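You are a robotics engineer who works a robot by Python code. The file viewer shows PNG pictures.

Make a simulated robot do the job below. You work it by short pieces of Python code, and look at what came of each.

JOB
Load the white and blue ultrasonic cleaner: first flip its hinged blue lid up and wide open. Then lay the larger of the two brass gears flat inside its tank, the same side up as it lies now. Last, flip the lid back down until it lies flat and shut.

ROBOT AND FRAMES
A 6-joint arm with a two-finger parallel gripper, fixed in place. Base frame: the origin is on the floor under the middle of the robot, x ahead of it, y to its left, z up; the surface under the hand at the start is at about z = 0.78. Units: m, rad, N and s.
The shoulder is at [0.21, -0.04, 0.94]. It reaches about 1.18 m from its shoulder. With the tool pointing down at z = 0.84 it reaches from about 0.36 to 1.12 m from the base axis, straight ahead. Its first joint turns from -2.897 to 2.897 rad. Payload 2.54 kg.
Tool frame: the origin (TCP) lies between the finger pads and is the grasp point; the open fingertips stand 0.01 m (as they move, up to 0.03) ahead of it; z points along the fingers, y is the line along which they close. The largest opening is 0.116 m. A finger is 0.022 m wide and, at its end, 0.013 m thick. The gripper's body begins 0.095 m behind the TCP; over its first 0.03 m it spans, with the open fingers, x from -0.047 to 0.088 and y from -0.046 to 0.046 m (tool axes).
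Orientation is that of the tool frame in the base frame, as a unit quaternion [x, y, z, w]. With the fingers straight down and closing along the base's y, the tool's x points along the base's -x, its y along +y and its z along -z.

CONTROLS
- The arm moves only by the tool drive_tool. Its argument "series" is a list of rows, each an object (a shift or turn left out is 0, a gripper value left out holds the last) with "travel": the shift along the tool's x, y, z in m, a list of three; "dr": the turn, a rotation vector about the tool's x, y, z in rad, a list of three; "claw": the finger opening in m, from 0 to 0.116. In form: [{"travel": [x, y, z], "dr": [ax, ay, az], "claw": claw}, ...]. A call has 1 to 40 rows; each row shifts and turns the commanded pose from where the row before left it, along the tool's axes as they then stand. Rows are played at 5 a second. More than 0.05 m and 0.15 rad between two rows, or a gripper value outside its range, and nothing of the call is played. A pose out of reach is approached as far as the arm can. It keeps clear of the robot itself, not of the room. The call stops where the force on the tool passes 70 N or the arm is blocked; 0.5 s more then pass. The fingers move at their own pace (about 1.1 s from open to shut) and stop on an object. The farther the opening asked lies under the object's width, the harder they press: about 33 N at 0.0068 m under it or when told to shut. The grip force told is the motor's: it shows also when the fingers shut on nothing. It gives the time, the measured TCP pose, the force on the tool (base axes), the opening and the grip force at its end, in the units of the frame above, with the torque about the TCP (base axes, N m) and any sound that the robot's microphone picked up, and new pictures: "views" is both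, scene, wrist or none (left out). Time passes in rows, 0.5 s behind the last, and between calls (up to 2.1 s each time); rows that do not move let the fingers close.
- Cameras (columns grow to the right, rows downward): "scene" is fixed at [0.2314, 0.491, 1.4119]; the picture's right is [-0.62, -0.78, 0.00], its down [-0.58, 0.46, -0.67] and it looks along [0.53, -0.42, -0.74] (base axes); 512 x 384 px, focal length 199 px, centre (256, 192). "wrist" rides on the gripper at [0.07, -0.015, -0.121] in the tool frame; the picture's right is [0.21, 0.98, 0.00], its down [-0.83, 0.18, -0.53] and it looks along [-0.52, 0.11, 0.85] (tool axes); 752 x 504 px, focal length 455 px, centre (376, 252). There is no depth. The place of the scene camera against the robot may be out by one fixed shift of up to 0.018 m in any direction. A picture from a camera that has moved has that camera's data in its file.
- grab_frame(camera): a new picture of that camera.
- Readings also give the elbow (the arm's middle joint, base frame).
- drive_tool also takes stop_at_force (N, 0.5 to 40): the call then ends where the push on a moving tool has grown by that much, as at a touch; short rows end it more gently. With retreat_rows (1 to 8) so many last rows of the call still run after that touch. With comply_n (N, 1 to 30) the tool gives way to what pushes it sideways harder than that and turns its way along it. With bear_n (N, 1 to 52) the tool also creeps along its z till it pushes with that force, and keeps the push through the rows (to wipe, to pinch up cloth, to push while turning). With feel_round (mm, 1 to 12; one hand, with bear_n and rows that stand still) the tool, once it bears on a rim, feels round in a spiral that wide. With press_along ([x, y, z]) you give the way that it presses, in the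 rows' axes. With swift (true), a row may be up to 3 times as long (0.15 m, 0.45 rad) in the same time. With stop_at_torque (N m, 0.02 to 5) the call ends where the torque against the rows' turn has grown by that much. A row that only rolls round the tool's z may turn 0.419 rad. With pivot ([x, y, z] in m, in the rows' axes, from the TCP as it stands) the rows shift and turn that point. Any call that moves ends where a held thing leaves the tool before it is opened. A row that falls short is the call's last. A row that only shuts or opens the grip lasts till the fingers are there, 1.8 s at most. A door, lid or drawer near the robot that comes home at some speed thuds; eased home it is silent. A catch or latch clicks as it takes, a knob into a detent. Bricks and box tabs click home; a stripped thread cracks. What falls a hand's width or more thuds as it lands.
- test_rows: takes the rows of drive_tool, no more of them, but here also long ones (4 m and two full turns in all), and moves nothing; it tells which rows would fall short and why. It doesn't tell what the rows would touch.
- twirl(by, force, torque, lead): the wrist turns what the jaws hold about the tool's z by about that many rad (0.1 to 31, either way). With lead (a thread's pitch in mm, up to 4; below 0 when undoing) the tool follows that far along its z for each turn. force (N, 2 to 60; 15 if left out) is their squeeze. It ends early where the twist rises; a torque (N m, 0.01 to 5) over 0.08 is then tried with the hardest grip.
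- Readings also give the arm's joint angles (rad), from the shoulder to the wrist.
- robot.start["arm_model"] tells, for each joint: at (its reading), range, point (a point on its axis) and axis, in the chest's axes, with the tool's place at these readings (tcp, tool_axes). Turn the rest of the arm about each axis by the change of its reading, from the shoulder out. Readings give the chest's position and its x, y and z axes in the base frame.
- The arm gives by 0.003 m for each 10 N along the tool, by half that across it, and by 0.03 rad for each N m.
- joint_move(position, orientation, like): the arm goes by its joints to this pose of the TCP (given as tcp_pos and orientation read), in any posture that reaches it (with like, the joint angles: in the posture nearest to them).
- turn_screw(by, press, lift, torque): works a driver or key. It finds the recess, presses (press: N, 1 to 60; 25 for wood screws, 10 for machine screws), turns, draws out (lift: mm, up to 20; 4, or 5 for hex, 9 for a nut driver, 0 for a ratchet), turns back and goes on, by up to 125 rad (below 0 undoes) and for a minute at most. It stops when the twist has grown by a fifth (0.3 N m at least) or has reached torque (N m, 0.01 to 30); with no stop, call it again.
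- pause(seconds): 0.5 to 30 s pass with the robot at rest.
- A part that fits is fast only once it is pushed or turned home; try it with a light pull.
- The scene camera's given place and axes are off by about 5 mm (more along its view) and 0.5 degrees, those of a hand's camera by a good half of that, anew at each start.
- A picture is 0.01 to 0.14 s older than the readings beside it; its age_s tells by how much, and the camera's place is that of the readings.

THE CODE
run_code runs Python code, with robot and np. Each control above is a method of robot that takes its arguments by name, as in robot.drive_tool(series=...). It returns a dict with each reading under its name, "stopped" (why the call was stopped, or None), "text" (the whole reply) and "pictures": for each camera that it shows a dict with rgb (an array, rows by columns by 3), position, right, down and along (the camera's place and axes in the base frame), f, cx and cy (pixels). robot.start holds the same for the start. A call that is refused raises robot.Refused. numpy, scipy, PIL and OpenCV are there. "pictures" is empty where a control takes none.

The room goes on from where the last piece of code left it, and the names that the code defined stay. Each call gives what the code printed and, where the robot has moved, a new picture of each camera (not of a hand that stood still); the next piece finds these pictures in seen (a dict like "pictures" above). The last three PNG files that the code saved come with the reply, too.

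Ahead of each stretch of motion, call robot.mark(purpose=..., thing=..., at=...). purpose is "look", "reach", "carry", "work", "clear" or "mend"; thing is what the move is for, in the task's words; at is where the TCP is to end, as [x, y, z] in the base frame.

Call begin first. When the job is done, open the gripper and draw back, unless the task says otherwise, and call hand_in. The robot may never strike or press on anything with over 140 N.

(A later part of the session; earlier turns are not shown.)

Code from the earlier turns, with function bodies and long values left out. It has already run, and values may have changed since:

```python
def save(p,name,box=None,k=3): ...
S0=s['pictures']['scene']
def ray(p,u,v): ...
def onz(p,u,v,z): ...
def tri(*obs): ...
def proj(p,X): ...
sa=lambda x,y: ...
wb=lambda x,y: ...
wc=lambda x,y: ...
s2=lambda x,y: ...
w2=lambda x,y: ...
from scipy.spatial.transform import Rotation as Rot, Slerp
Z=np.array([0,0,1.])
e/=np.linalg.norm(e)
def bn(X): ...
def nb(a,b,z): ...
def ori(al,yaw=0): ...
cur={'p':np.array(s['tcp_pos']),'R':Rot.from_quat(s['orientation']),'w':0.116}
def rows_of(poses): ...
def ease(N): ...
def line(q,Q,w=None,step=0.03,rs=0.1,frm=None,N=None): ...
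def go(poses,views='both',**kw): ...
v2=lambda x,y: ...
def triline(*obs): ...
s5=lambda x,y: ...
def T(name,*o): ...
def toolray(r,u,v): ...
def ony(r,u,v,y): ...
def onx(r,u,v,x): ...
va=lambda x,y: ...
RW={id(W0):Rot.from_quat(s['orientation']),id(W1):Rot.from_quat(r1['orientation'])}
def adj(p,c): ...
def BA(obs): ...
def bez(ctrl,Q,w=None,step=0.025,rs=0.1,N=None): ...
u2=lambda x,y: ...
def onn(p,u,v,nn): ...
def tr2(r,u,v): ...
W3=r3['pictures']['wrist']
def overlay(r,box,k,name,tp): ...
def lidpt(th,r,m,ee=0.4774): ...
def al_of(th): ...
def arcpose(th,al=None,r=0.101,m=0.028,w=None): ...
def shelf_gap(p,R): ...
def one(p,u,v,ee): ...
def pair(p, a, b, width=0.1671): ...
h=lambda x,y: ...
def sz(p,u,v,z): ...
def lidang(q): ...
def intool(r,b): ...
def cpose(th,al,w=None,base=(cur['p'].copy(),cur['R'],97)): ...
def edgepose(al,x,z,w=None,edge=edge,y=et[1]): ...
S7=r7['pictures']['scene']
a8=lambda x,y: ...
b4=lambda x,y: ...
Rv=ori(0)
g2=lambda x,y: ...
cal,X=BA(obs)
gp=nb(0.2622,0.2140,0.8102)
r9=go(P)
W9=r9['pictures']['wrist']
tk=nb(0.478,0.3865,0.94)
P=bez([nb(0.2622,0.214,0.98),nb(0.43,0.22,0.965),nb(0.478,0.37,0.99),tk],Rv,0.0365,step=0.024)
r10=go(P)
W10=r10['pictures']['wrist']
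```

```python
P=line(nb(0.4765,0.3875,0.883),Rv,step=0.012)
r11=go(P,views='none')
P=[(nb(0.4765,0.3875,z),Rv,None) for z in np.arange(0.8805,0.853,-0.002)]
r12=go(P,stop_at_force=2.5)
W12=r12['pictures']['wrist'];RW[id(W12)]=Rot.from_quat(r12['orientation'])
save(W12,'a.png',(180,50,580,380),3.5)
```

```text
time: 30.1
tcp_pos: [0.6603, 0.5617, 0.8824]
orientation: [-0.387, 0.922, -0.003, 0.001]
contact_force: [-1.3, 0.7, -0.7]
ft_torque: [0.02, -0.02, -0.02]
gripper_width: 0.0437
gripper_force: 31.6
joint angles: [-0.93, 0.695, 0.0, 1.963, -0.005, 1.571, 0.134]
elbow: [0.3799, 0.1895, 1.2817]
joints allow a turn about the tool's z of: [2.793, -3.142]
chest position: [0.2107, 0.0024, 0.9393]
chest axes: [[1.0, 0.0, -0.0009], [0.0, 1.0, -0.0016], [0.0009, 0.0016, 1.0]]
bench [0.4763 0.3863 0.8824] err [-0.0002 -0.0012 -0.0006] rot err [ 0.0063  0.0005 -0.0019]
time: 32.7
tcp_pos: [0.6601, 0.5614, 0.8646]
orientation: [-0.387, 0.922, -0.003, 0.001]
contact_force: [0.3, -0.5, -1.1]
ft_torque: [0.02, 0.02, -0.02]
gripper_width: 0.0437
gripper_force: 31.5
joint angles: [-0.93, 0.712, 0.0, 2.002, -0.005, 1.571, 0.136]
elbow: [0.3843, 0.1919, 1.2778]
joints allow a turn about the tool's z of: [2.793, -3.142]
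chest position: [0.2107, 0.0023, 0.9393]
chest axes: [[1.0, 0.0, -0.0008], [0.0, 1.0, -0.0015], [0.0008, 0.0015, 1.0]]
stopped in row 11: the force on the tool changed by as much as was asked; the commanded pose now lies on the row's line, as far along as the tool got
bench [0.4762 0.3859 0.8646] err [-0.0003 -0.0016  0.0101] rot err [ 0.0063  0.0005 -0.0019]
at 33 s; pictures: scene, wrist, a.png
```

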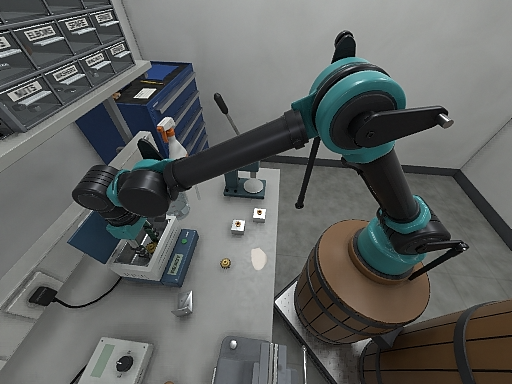

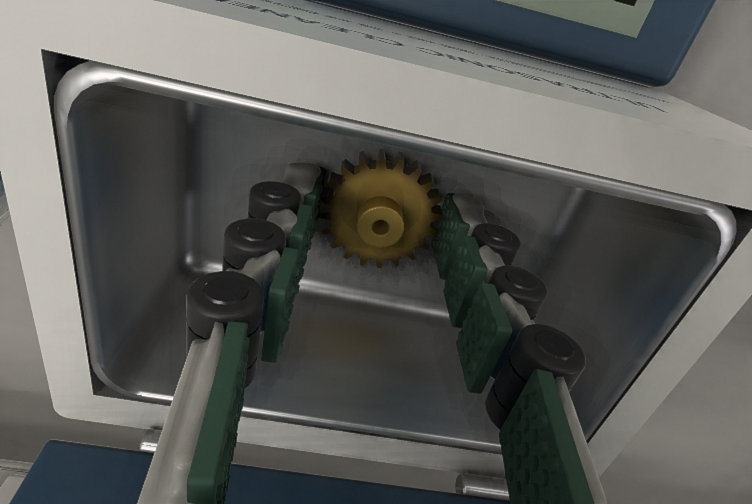

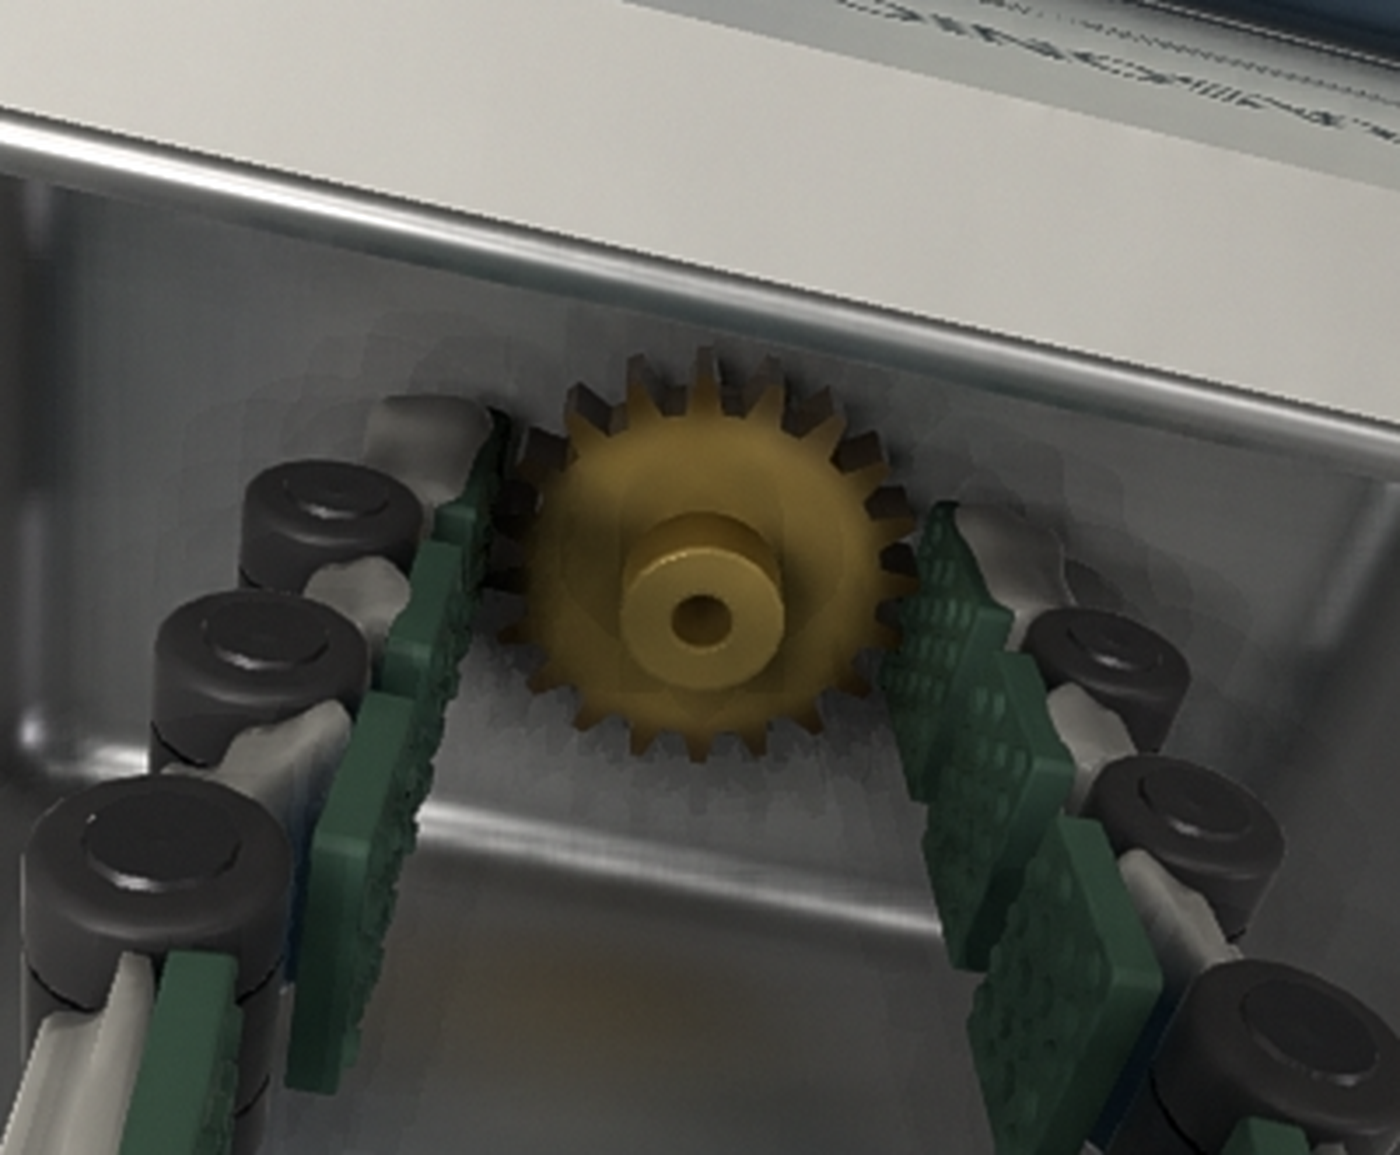

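```python
p0=cur['p'].copy()
P=[(p0,cur['R'],0.060)]
cur_save=dict(cur)
zs=ease(6)
for u in zs:
    P.append((nb(0.4762,0.3865,0.8646+0.085*u),ori(9*u**2),0.060 if u<0.6 else 0.07))
for p,R,_ in P:print(bn(p),shelf_gap(p,R).min())
robot.mark(purpose='clear',thing="the larger brass gear, lying in the tank",at=[float(x) for x in P[-1][0]])
r13=go(P)
W13=r13['pictures']['wrist'];RW[id(W13)]=Rot.from_quat(r13['orientation'])
save(W13,'a.png',None,2)
save(r13['pictures']['scene'],'b.png',(60,160,210,290),7)
```

```text
[0.4762 0.3859 0.8646] 0.074
[0.4762 0.3865 0.8745] 0.068
[0.4762 0.3865 0.8894] 0.062
[0.4762 0.3865 0.9071] 0.06
[0.4762 0.3865 0.9248] 0.064
[0.4762 0.3865 0.9397] 0.074
[0.4762 0.3865 0.9496] 0.082
time: 34.9
tcp_pos: [0.6607, 0.5613, 0.9504]
orientation: [-0.386, 0.919, 0.031, 0.07]
contact_force: [-0.1, -1.1, 0.3]
ft_torque: [0.02, -0.01, 0.03]
gripper_width: 0.0695
gripper_force: 0.0
joint angles: [-0.934, 0.562, 0.0, 1.887, -0.017, 1.417, 0.141]
elbow: [0.3515, 0.1527, 1.3183]
joints allow a turn about the tool's z of: [2.793, -3.142]
chest position: [0.2106, 0.0021, 0.9393]
chest axes: [[1.0, 0.0, -0.0007], [0.0, 1.0, -0.0013], [0.0007, 0.0013, 1.0]]
bench [0.4757 0.3863 0.9504] err [-0.0005 -0.0002  0.0008] rot err [-0.0033  0.0038 -0.0021]
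at 35 s; pictures: scene, wrist, a.png, b.png
```

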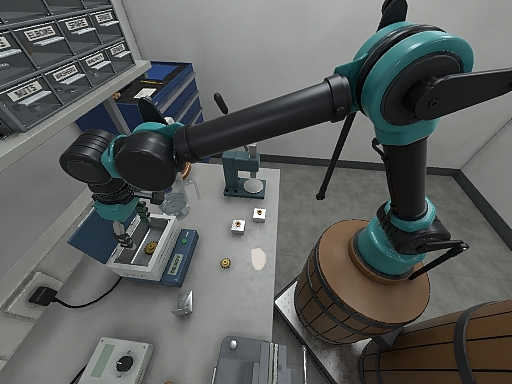

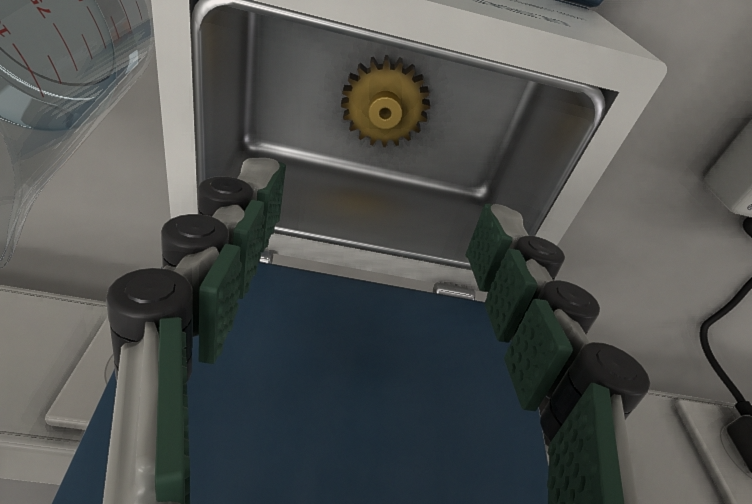

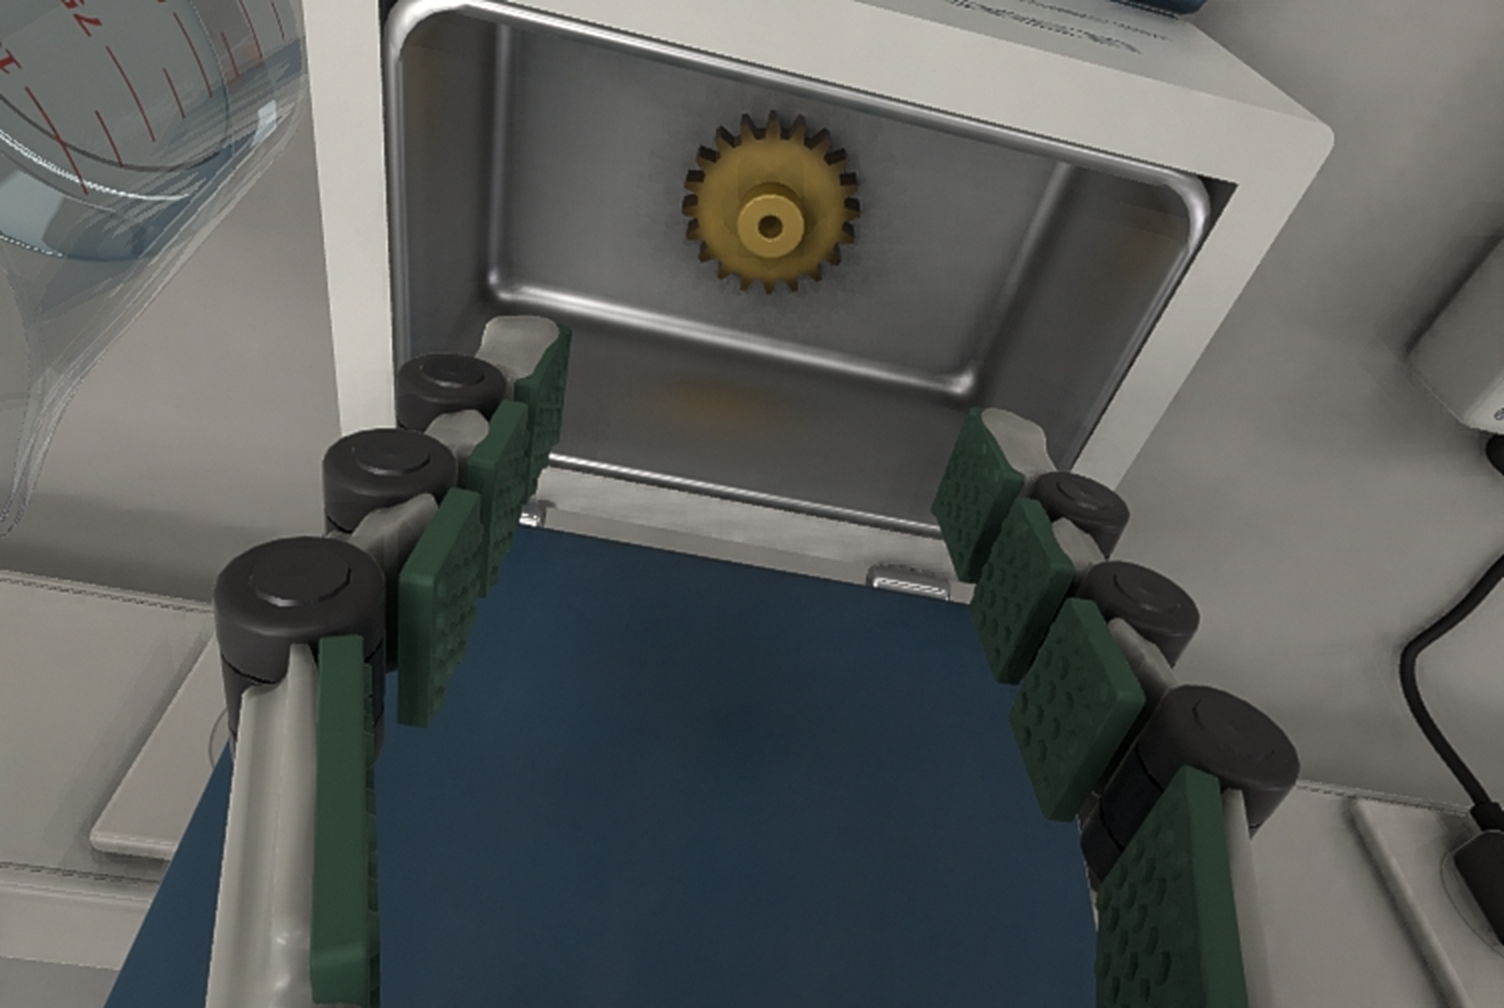

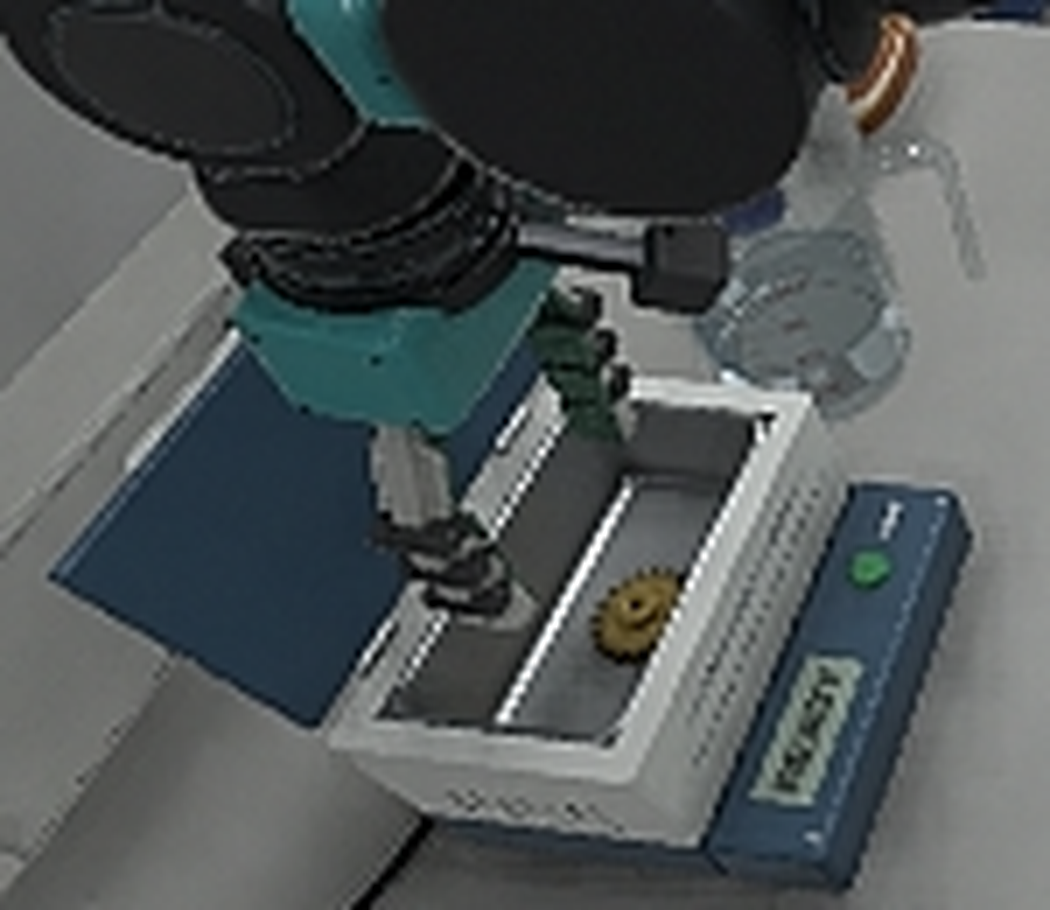

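```python
edge=nb(0.4775,0.4694,1.0143)
def ep(al,x,z,w=0.092):
    R=ori(al);return (edge-R.apply([x,0.002,z]),R,w)
from scipy.interpolate import PchipInterpolator, CubicSpline
keys=[(cur['p'],9),(nb(0.4757,0.397,1.01),22),(nb(0.4755,0.43,1.052),33),(ep(34,0.0205,0.03)[0],34),(ep(28.5,0.020,0.006)[0],28.5),(ep(24.5,0.0163,-0.0125)[0],24.5)]
K=np.array([np.r_[k[0],k[1]] for k in keys]);d=np.r_[0,np.cumsum(np.linalg.norm(np.diff(K[:,:3],axis=0),axis=1))]
sp=CubicSpline(d,K,bc_type='natural')
N=15;t=np.arange(1,N+1)/N;u=0.25*t+0.75*(0.5-0.5*np.cos(np.pi*t));u=1-(1-u)**1.2
P=[(sp(x*d[-1])[:3],ori(sp(x*d[-1])[3]),0.092) for x in u]
def lid_gap(p,R):
    a=np.array([0.4468,0.899]);b=np.array([0.4675,1.0145]);g=[]
    for x in(-0.0125,0.0125):
        for z in np.arange(-0.06,0.0225,0.002):
            q=bn(p+R.apply([x,0,z]))[1:];tt=np.clip((q-a)@(b-a)/((b-a)@(b-a)),0,1);g.append(np.linalg.norm(q-a-tt*(b-a))-0.0025)
    return round(min(g),4)
for p,R,_ in P:print(bn(p),shelf_gap(p,R).min(),lid_gap(p,R))
print(robot.test_rows(series=rows_of(P))['text'])
```

```text
[0.4761 0.387  0.9555] 0.086 0.0469
[0.4761 0.3879 0.9652] 0.094 0.0472
[0.4759 0.3895 0.9782] 0.095 0.0472
[0.4758 0.3924 0.994 ] 0.09 0.0463
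[0.4757 0.3977 1.0119] 0.086 0.0434
[0.4756 0.4065 1.0303] 0.081 0.0371
[0.4755 0.4199 1.0458] 0.068 0.0293
[0.4755 0.4383 1.0549] 0.053 0.0273
[0.4755 0.4581 1.0554] 0.037 0.0148
[0.4755 0.4729 1.048 ] 0.031 0.0083
[0.4755 0.4812 1.0361] 0.019 0.0077
[0.4755 0.4855 1.0251] 0.02 0.0059
[0.4755 0.4877 1.0171] 0.026 0.0043
[0.4755 0.4889 1.012 ] 0.024 0.0034
[0.4755 0.4894 1.0097] 0.024 0.003
every row is in reach
at 35 s; pictures: scene, wrist
```

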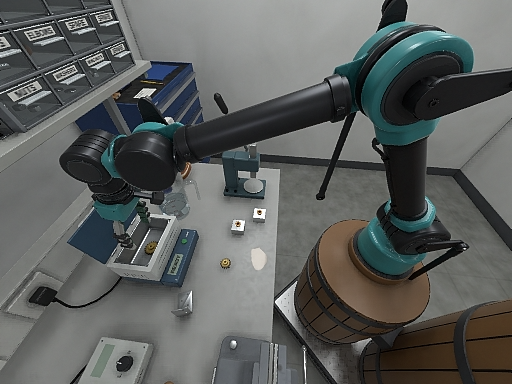

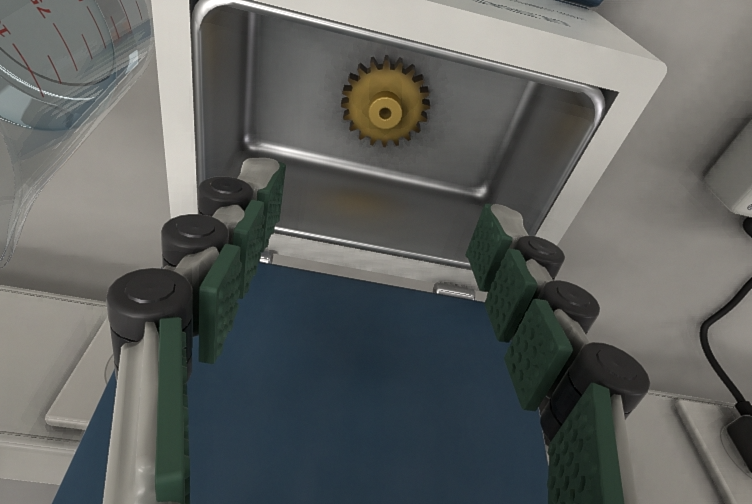

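```python
N=17;t=np.arange(1,N+1)/N;u=0.25*t+0.75*(0.5-0.5*np.cos(np.pi*t));u=1-(1-u)**1.2
P=[(sp(x*d[-1])[:3]-0.001*e*x,ori(sp(x*d[-1])[3]),0.092) for x in u]
P.append((P[-1][0],P[-1][1],0.0735))
robot.mark(purpose='reach',thing="the cleaner's blue lid (its handle)",at=[float(x) for x in P[-1][0]])
r14=go(P)
W14=r14['pictures']['wrist'];RW[id(W14)]=Rot.from_quat(r14['orientation'])
save(W14,'a.png',None,2)
```

```text
time: 39.6
tcp_pos: [0.7335, 0.6352, 1.01]
orientation: [-0.378, 0.901, 0.082, 0.194]
contact_force: [0.0, 0.6, 3.0]
ft_torque: [0.01, 0.06, 0.04]
gripper_width: 0.0764
gripper_force: 9.7
joint angles: [-0.925, 0.63, 0.0, 1.733, -0.059, 1.148, 0.143]
elbow: [0.3674, 0.1662, 1.3012]
joints allow a turn about the tool's z of: [2.793, -3.142]
chest position: [0.2106, 0.0023, 0.9394]
chest axes: [[1.0, 0.0, -0.0007], [0.0, 1.0, -0.0015], [0.0007, 0.0015, 1.0]]
bench [0.4757 0.49   1.01  ] err [0.0012 0.0006 0.0003] rot err [-0.0017  0.003  -0.0012]
at 40 s; pictures: scene, wrist, a.png
```

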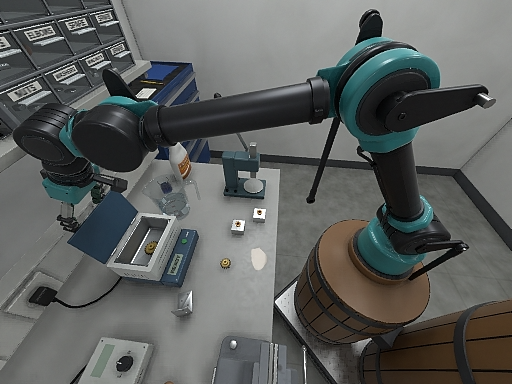

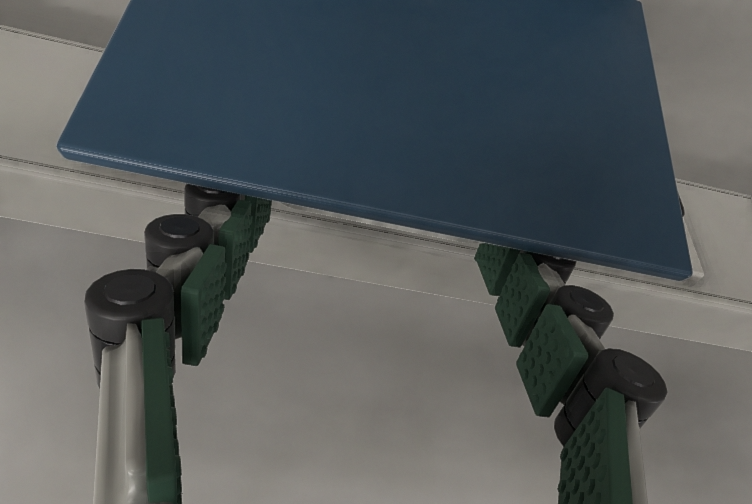

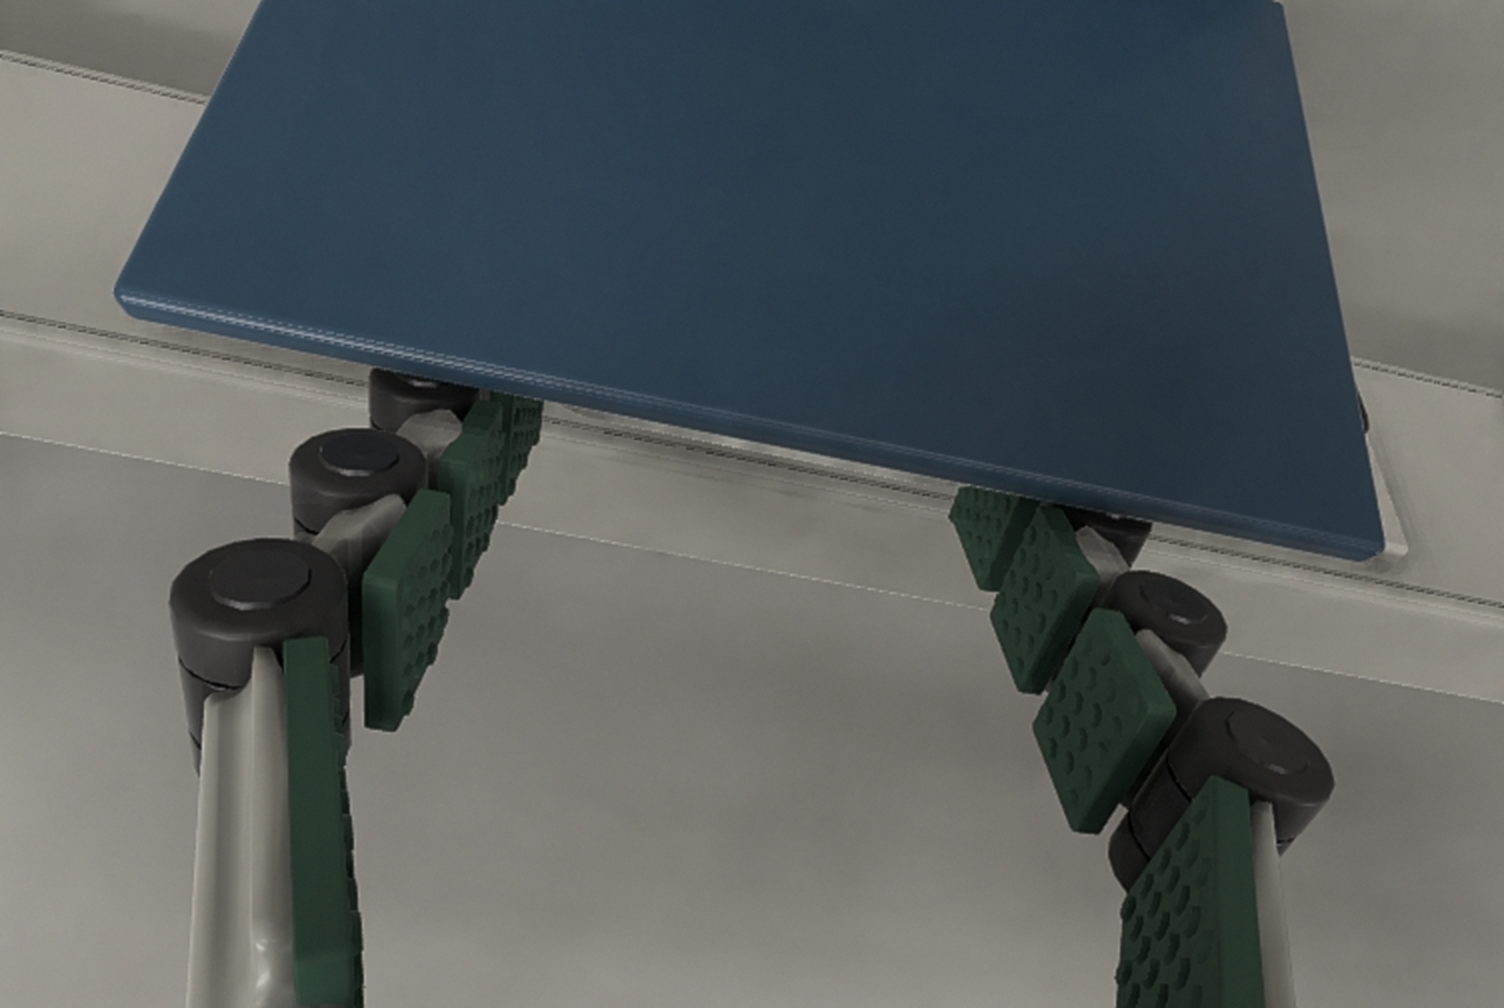

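```python
qb=pair(W14,h(114,290),h(1383,546));th0=lidang(qb)[0]+1.1;print(qb,th0)
R14=Rot.from_quat(r14['orientation']);p14=np.array(r14['tcp_pos'])
print('bar in tool',intool(r14,bn(lidpt(th0,0.0998,0.0288))))
MC=0.0218
ct=R14.inv().apply(lidpt(th0,0.0998,MC)-p14);print(ct)
pb,Rb=cur['p'].copy()+0.001*Z,cur['R']
def closepose(th,w=None):
    al=24.5+(54-24.5)*(th0-th)/th0;R=ori(al)
    return (pb+Rb.apply(ct)+(lidpt(th,0.0998,MC)-lidpt(th0,0.0998,MC))-R.apply(ct),R,w)
P=[closepose(th0+(7-th0)*u) for u in ease(19)]
for p,R,_ in P[::3]:print(bn(p),shelf_gap(p,R).min())
robot.mark(purpose='work',thing="the cleaner's blue lid: flip it down and shut",at=[float(x) for x in closepose(0)[0]])
r15=go(P)
W15=r15['pictures']['wrist'];RW[id(W15)]=Rot.from_quat(r15['orientation'])
save(W15,'a.png',None,2)
```

```text
(array([0.393 , 0.4653, 1.0157]), array([0.5601, 0.4673, 1.0156])) 100.5506211817237
bar in tool [0.0046 0.0005 0.0184]
[0.0103 0.0006 0.0144]
[0.4745 0.4846 1.0125] 0.029
[0.4747 0.4628 1.0179] 0.041
[0.4749 0.4321 1.018 ] 0.079
[0.4752 0.3987 1.0078] 0.121
[0.4754 0.3709 0.9885] 0.164
[0.4755 0.3533 0.9668] 0.2
[0.4756 0.3449 0.95  ] 0.222
time: 43.9
tcp_pos: [0.6314, 0.5324, 0.9513]
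orientation: [-0.346, 0.829, 0.171, 0.404]
contact_force: [3.0, 3.1, -1.8]
ft_torque: [-0.08, -0.15, -0.12]
gripper_width: 0.0757
gripper_force: 9.1
joint angles: [-0.988, 0.286, 0.0, 2.306, -0.241, 0.682, 0.311]
elbow: [0.2803, 0.0648, 1.3663]
joints allow a turn about the tool's z of: [2.618, -3.316]
chest position: [0.2107, 0.002, 0.9393]
chest axes: [[1.0, 0.0, -0.0008], [0.0, 1.0, -0.0012], [0.0008, 0.0012, 1.0]]
bench [0.4763 0.3451 0.9513] err [0.0007 0.0002 0.0013] rot err [-0.0023 -0.0019  0.0032]
at 44 s; pictures: scene, wrist, a.png
```

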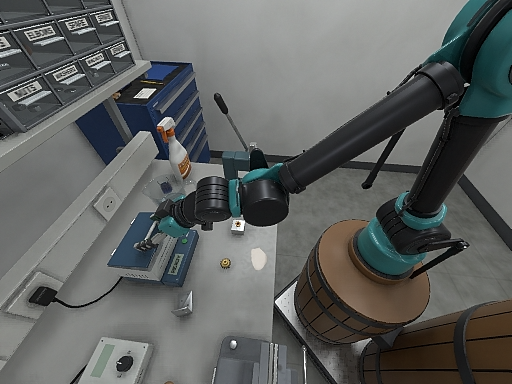

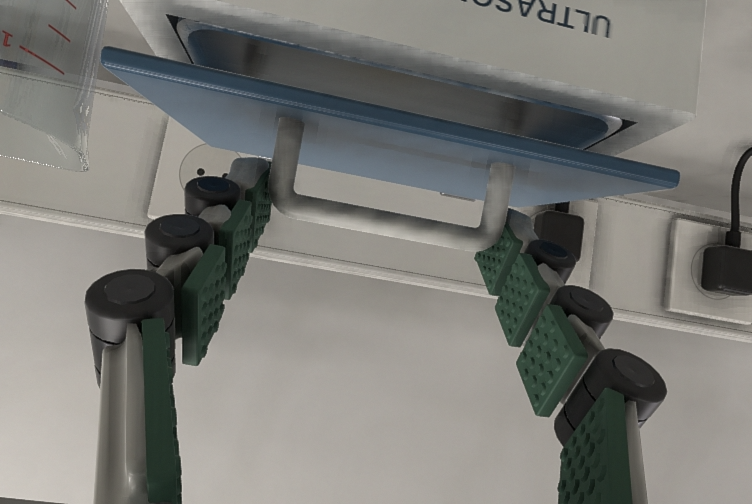

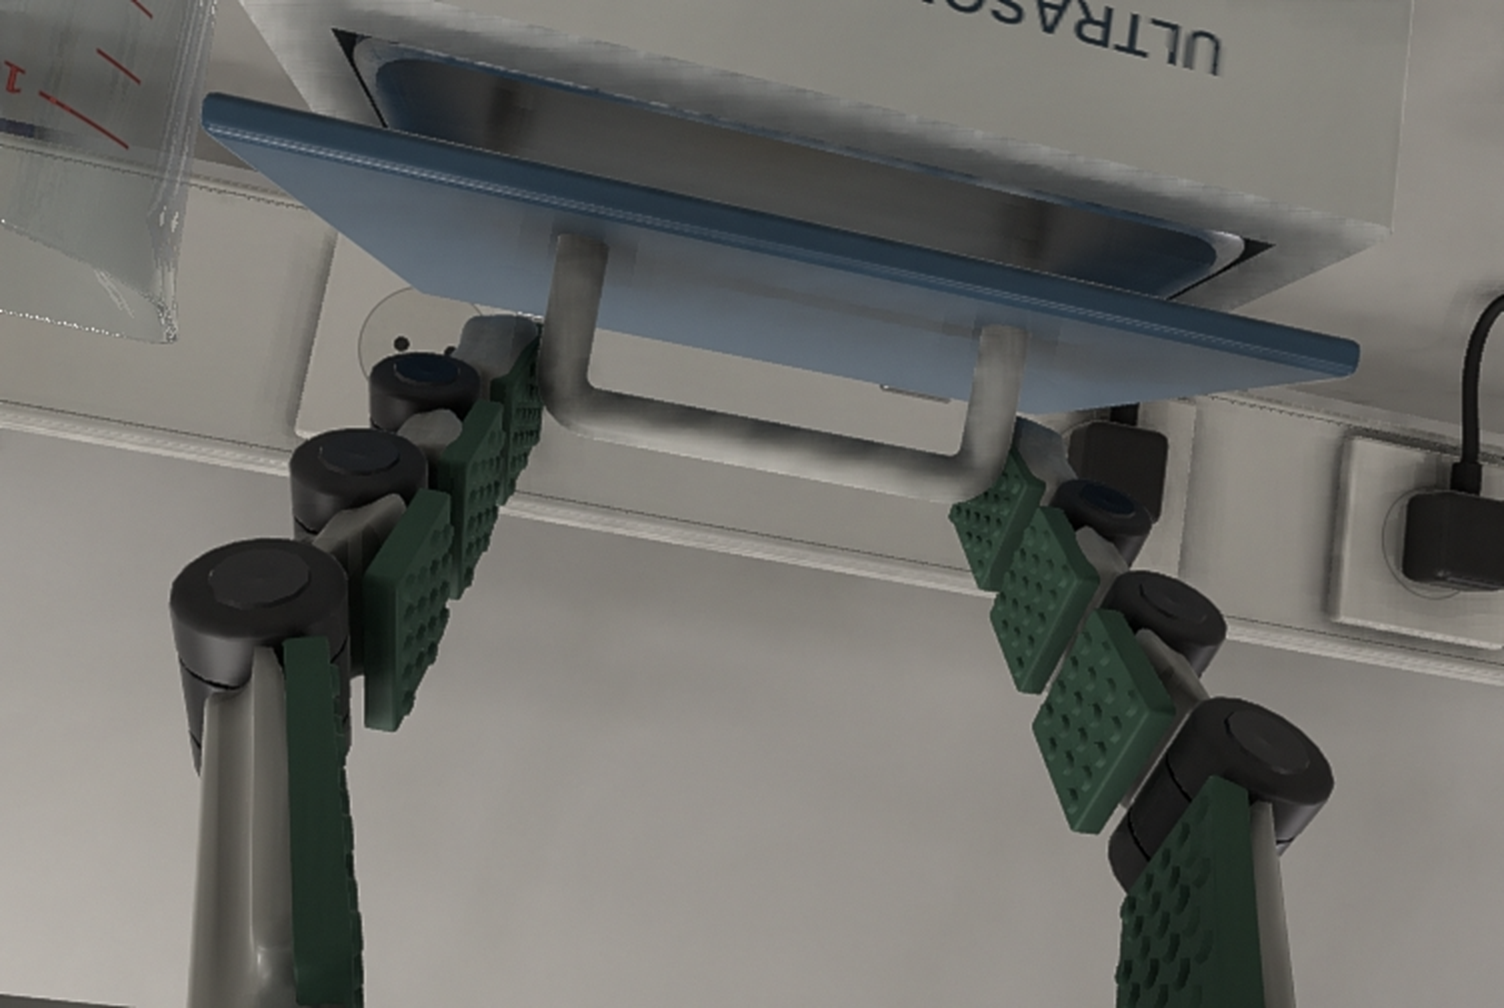

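```python
print('now',pair(W15,h(203,127),h(1358,373)),'shut',pair(W3,h(201,157),h(1345,399)))
P=[closepose(th) for th in np.arange(5.8,-3.1,-1.0)]
r16=go(P,stop_at_force=6)
W16=r16['pictures']['wrist'];RW[id(W16)]=Rot.from_quat(r16['orientation'])
save(W16,'a.png',None,2)
```

```text
now (array([0.3935, 0.3286, 0.918 ]), array([0.5606, 0.3303, 0.9173])) shut (array([0.3935, 0.3279, 0.9021]), array([0.5606, 0.3299, 0.9017]))
time: 46.3
tcp_pos: [0.6291, 0.529, 0.9369]
orientation: [-0.342, 0.822, 0.177, 0.42]
contact_force: [1.7, -1.3, -0.8]
ft_torque: [0.07, 0.08, -0.05]
gripper_width: 0.0763
gripper_force: 9.5
joint angles: [-0.991, 0.305, 0.0, 2.37, -0.265, 0.649, 0.335]
elbow: [0.2826, 0.0712, 1.3658]
joints allow a turn about the tool's z of: [2.618, -3.316]
chest position: [0.2105, 0.0018, 0.9394]
chest axes: [[1.0, 0.0, -0.0007], [0.0, 1.0, -0.001], [0.0007, 0.001, 1.0]]
stopped in row 9: the force on the tool changed by as much as was asked; the commanded pose now lies on the row's line, as far along as the tool got
bench [0.4755 0.3411 0.9369] err [-0.0001  0.0011  0.003 ] rot err [-0.0002  0.0075  0.0044]
at 46 s; pictures: scene, wrist, a.png
```

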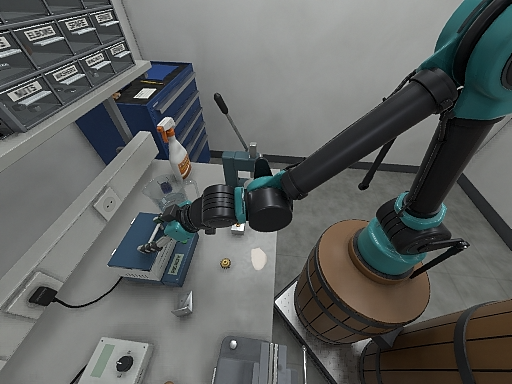

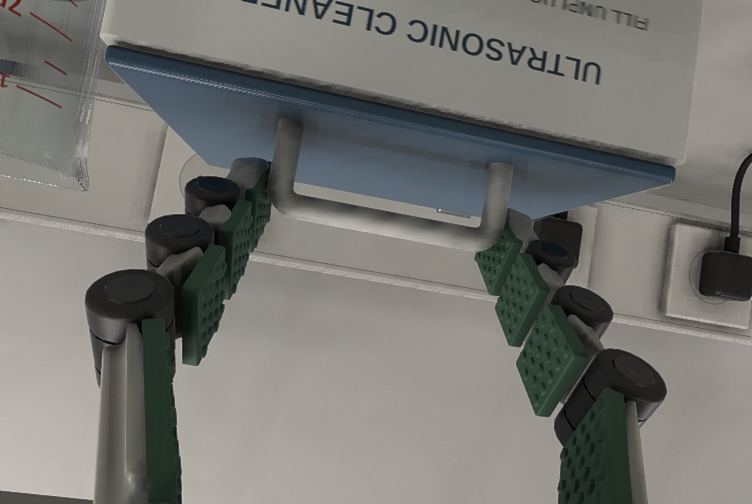

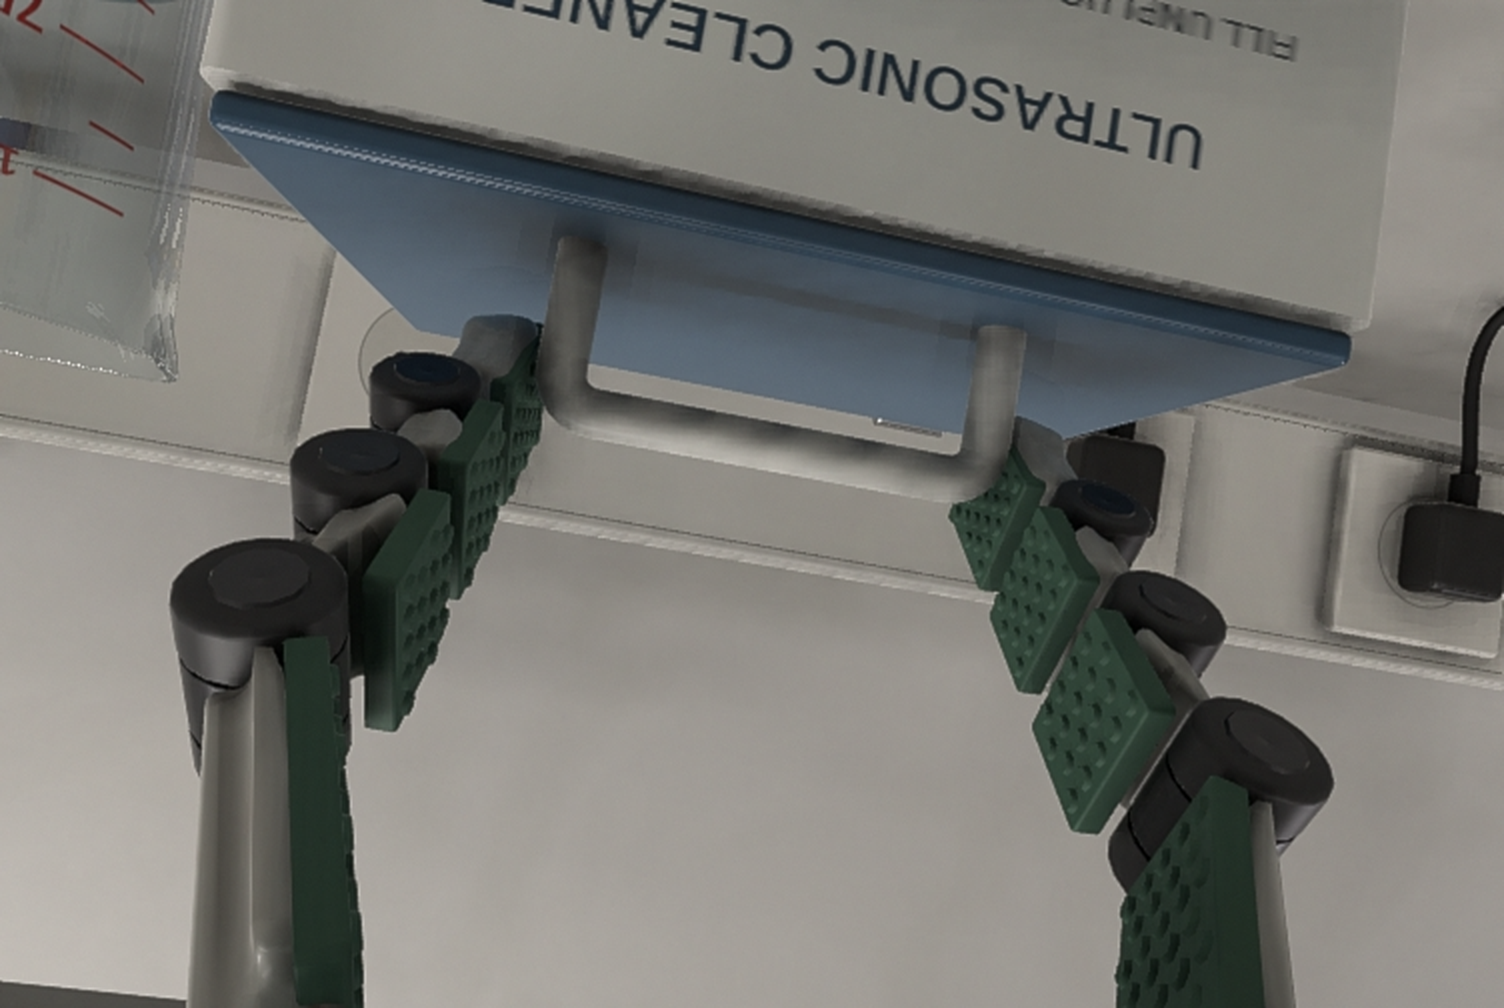

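```python
print('now',pair(W16,h(211,124),h(1348,364)),'shut',pair(W3,h(201,157),h(1345,399)))
save(W16,'a.png',(80,10,240,110),7);save(W3,'b.png',(75,25,235,125),7)
```

```text
now (array([0.3947, 0.3282, 0.903 ]), array([0.5618, 0.3299, 0.9023])) shut (array([0.3935, 0.3279, 0.9021]), array([0.5606, 0.3299, 0.9017]))
at 46 s; pictures: a.png, b.png
```

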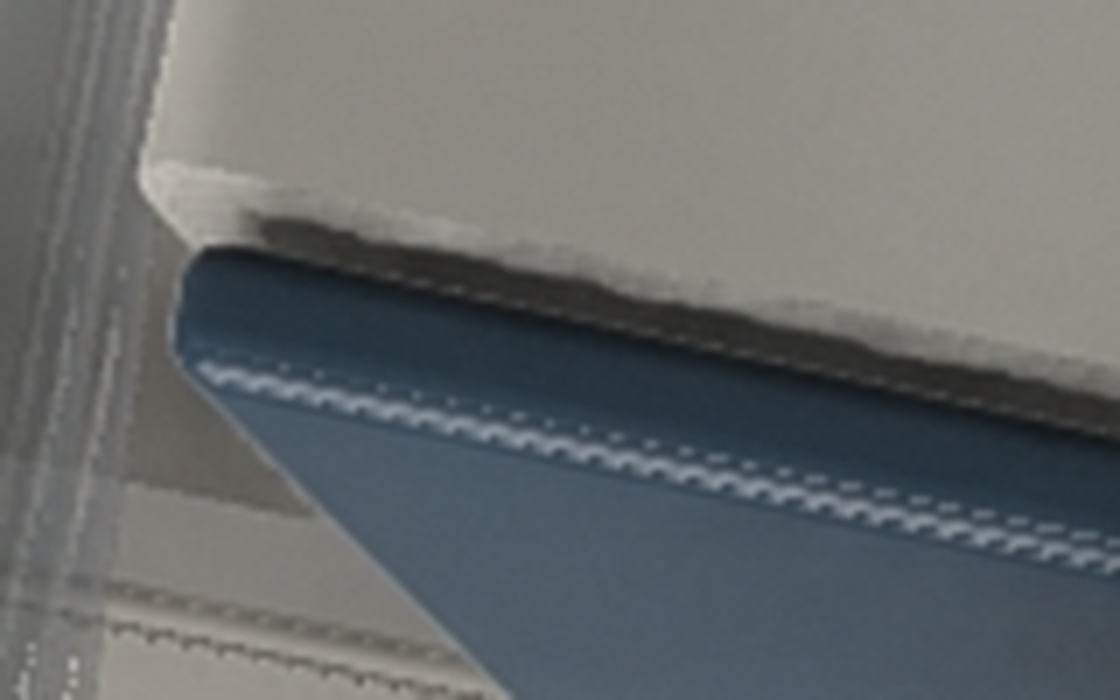

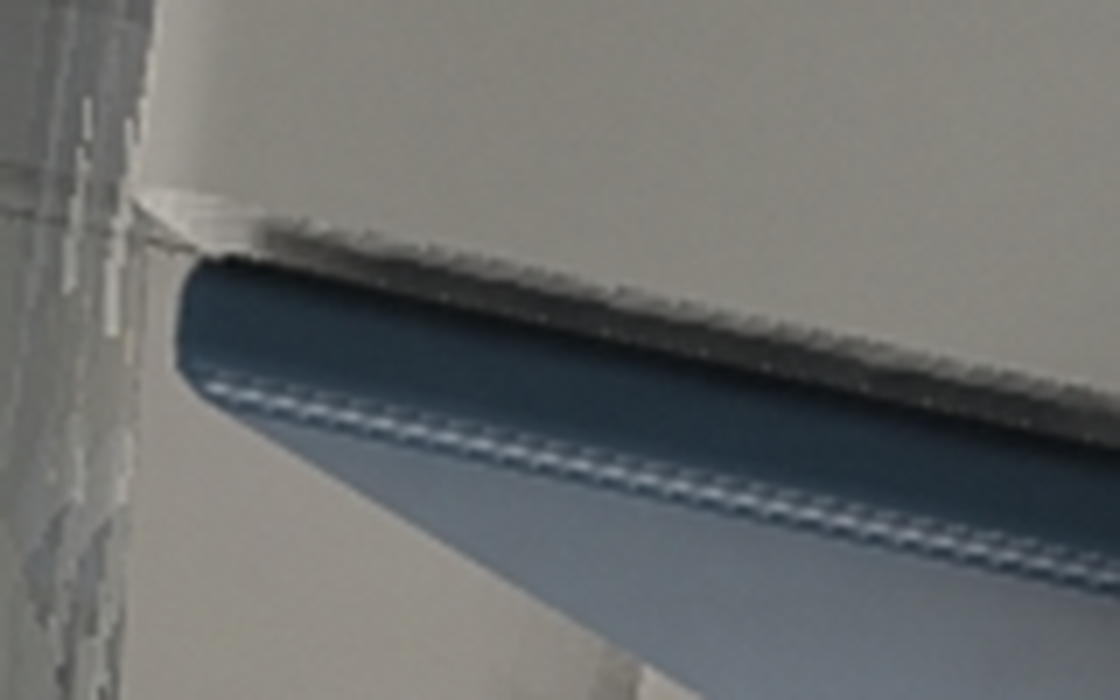

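```python
p0,Rc=cur['p'].copy(),cur['R'];zt=Rc.apply([0,0,1])
end=p0-zt*0.13+Z*0.02
P=[(p0,Rc,0.095)]+bez([p0-zt*0.06,end],ori(42),0.116,step=0.022)
print(robot.test_rows(series=rows_of(P))['text'])
robot.mark(purpose='clear',thing="the cleaner's blue lid, shut",at=[float(x) for x in end])
r17=go(P)
W17=r17['pictures']['wrist'];RW[id(W17)]=Rot.from_quat(r17['orientation'])
save(W17,'a.png',None,2)
save(r17['pictures']['scene'],'b.png',(90,150,290,340),5)
save(S0,'c.png',(90,150,290,340),5)
for k in('lid FR','lid FL','lid BR','lid BL'):print(k,proj(adj(W17,cal),X[k])*2)
```

```text
every row is in reach
time: 49.2
tcp_pos: [0.5543, 0.4543, 1.0319]
orientation: [-0.364, 0.86, 0.138, 0.33]
contact_force: [0.0, -0.2, 0.7]
ft_torque: [0.0, -0.03, 0.01]
gripper_width: 0.1159
gripper_force: 0.0
joint angles: [-1.025, -0.037, 0.0, 2.012, -0.201, 0.862, 0.298]
elbow: [0.2036, -0.0537, 1.3835]
joints allow a turn about the tool's z of: [2.618, -3.316]
chest position: [0.2097, -0.0003, 0.9395]
chest axes: [[1.0, 0.0, -0.0006], [0.0, 1.0, -0.0006], [0.0006, 0.0006, 1.0]]
bench [0.4764 0.2354 1.0319] err [ 0.0009 -0.0002 -0.001 ] rot err [-0.0024  0.0015 -0.007 ]
lid FR [485.8231  90.5158]
lid FL [1040.2814  225.7381]
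lid BR [514.6594 289.4563]
lid BL [912.0687 372.929 ]
at 49 s; pictures: scene, wrist, a.png, b.png, c.png
```

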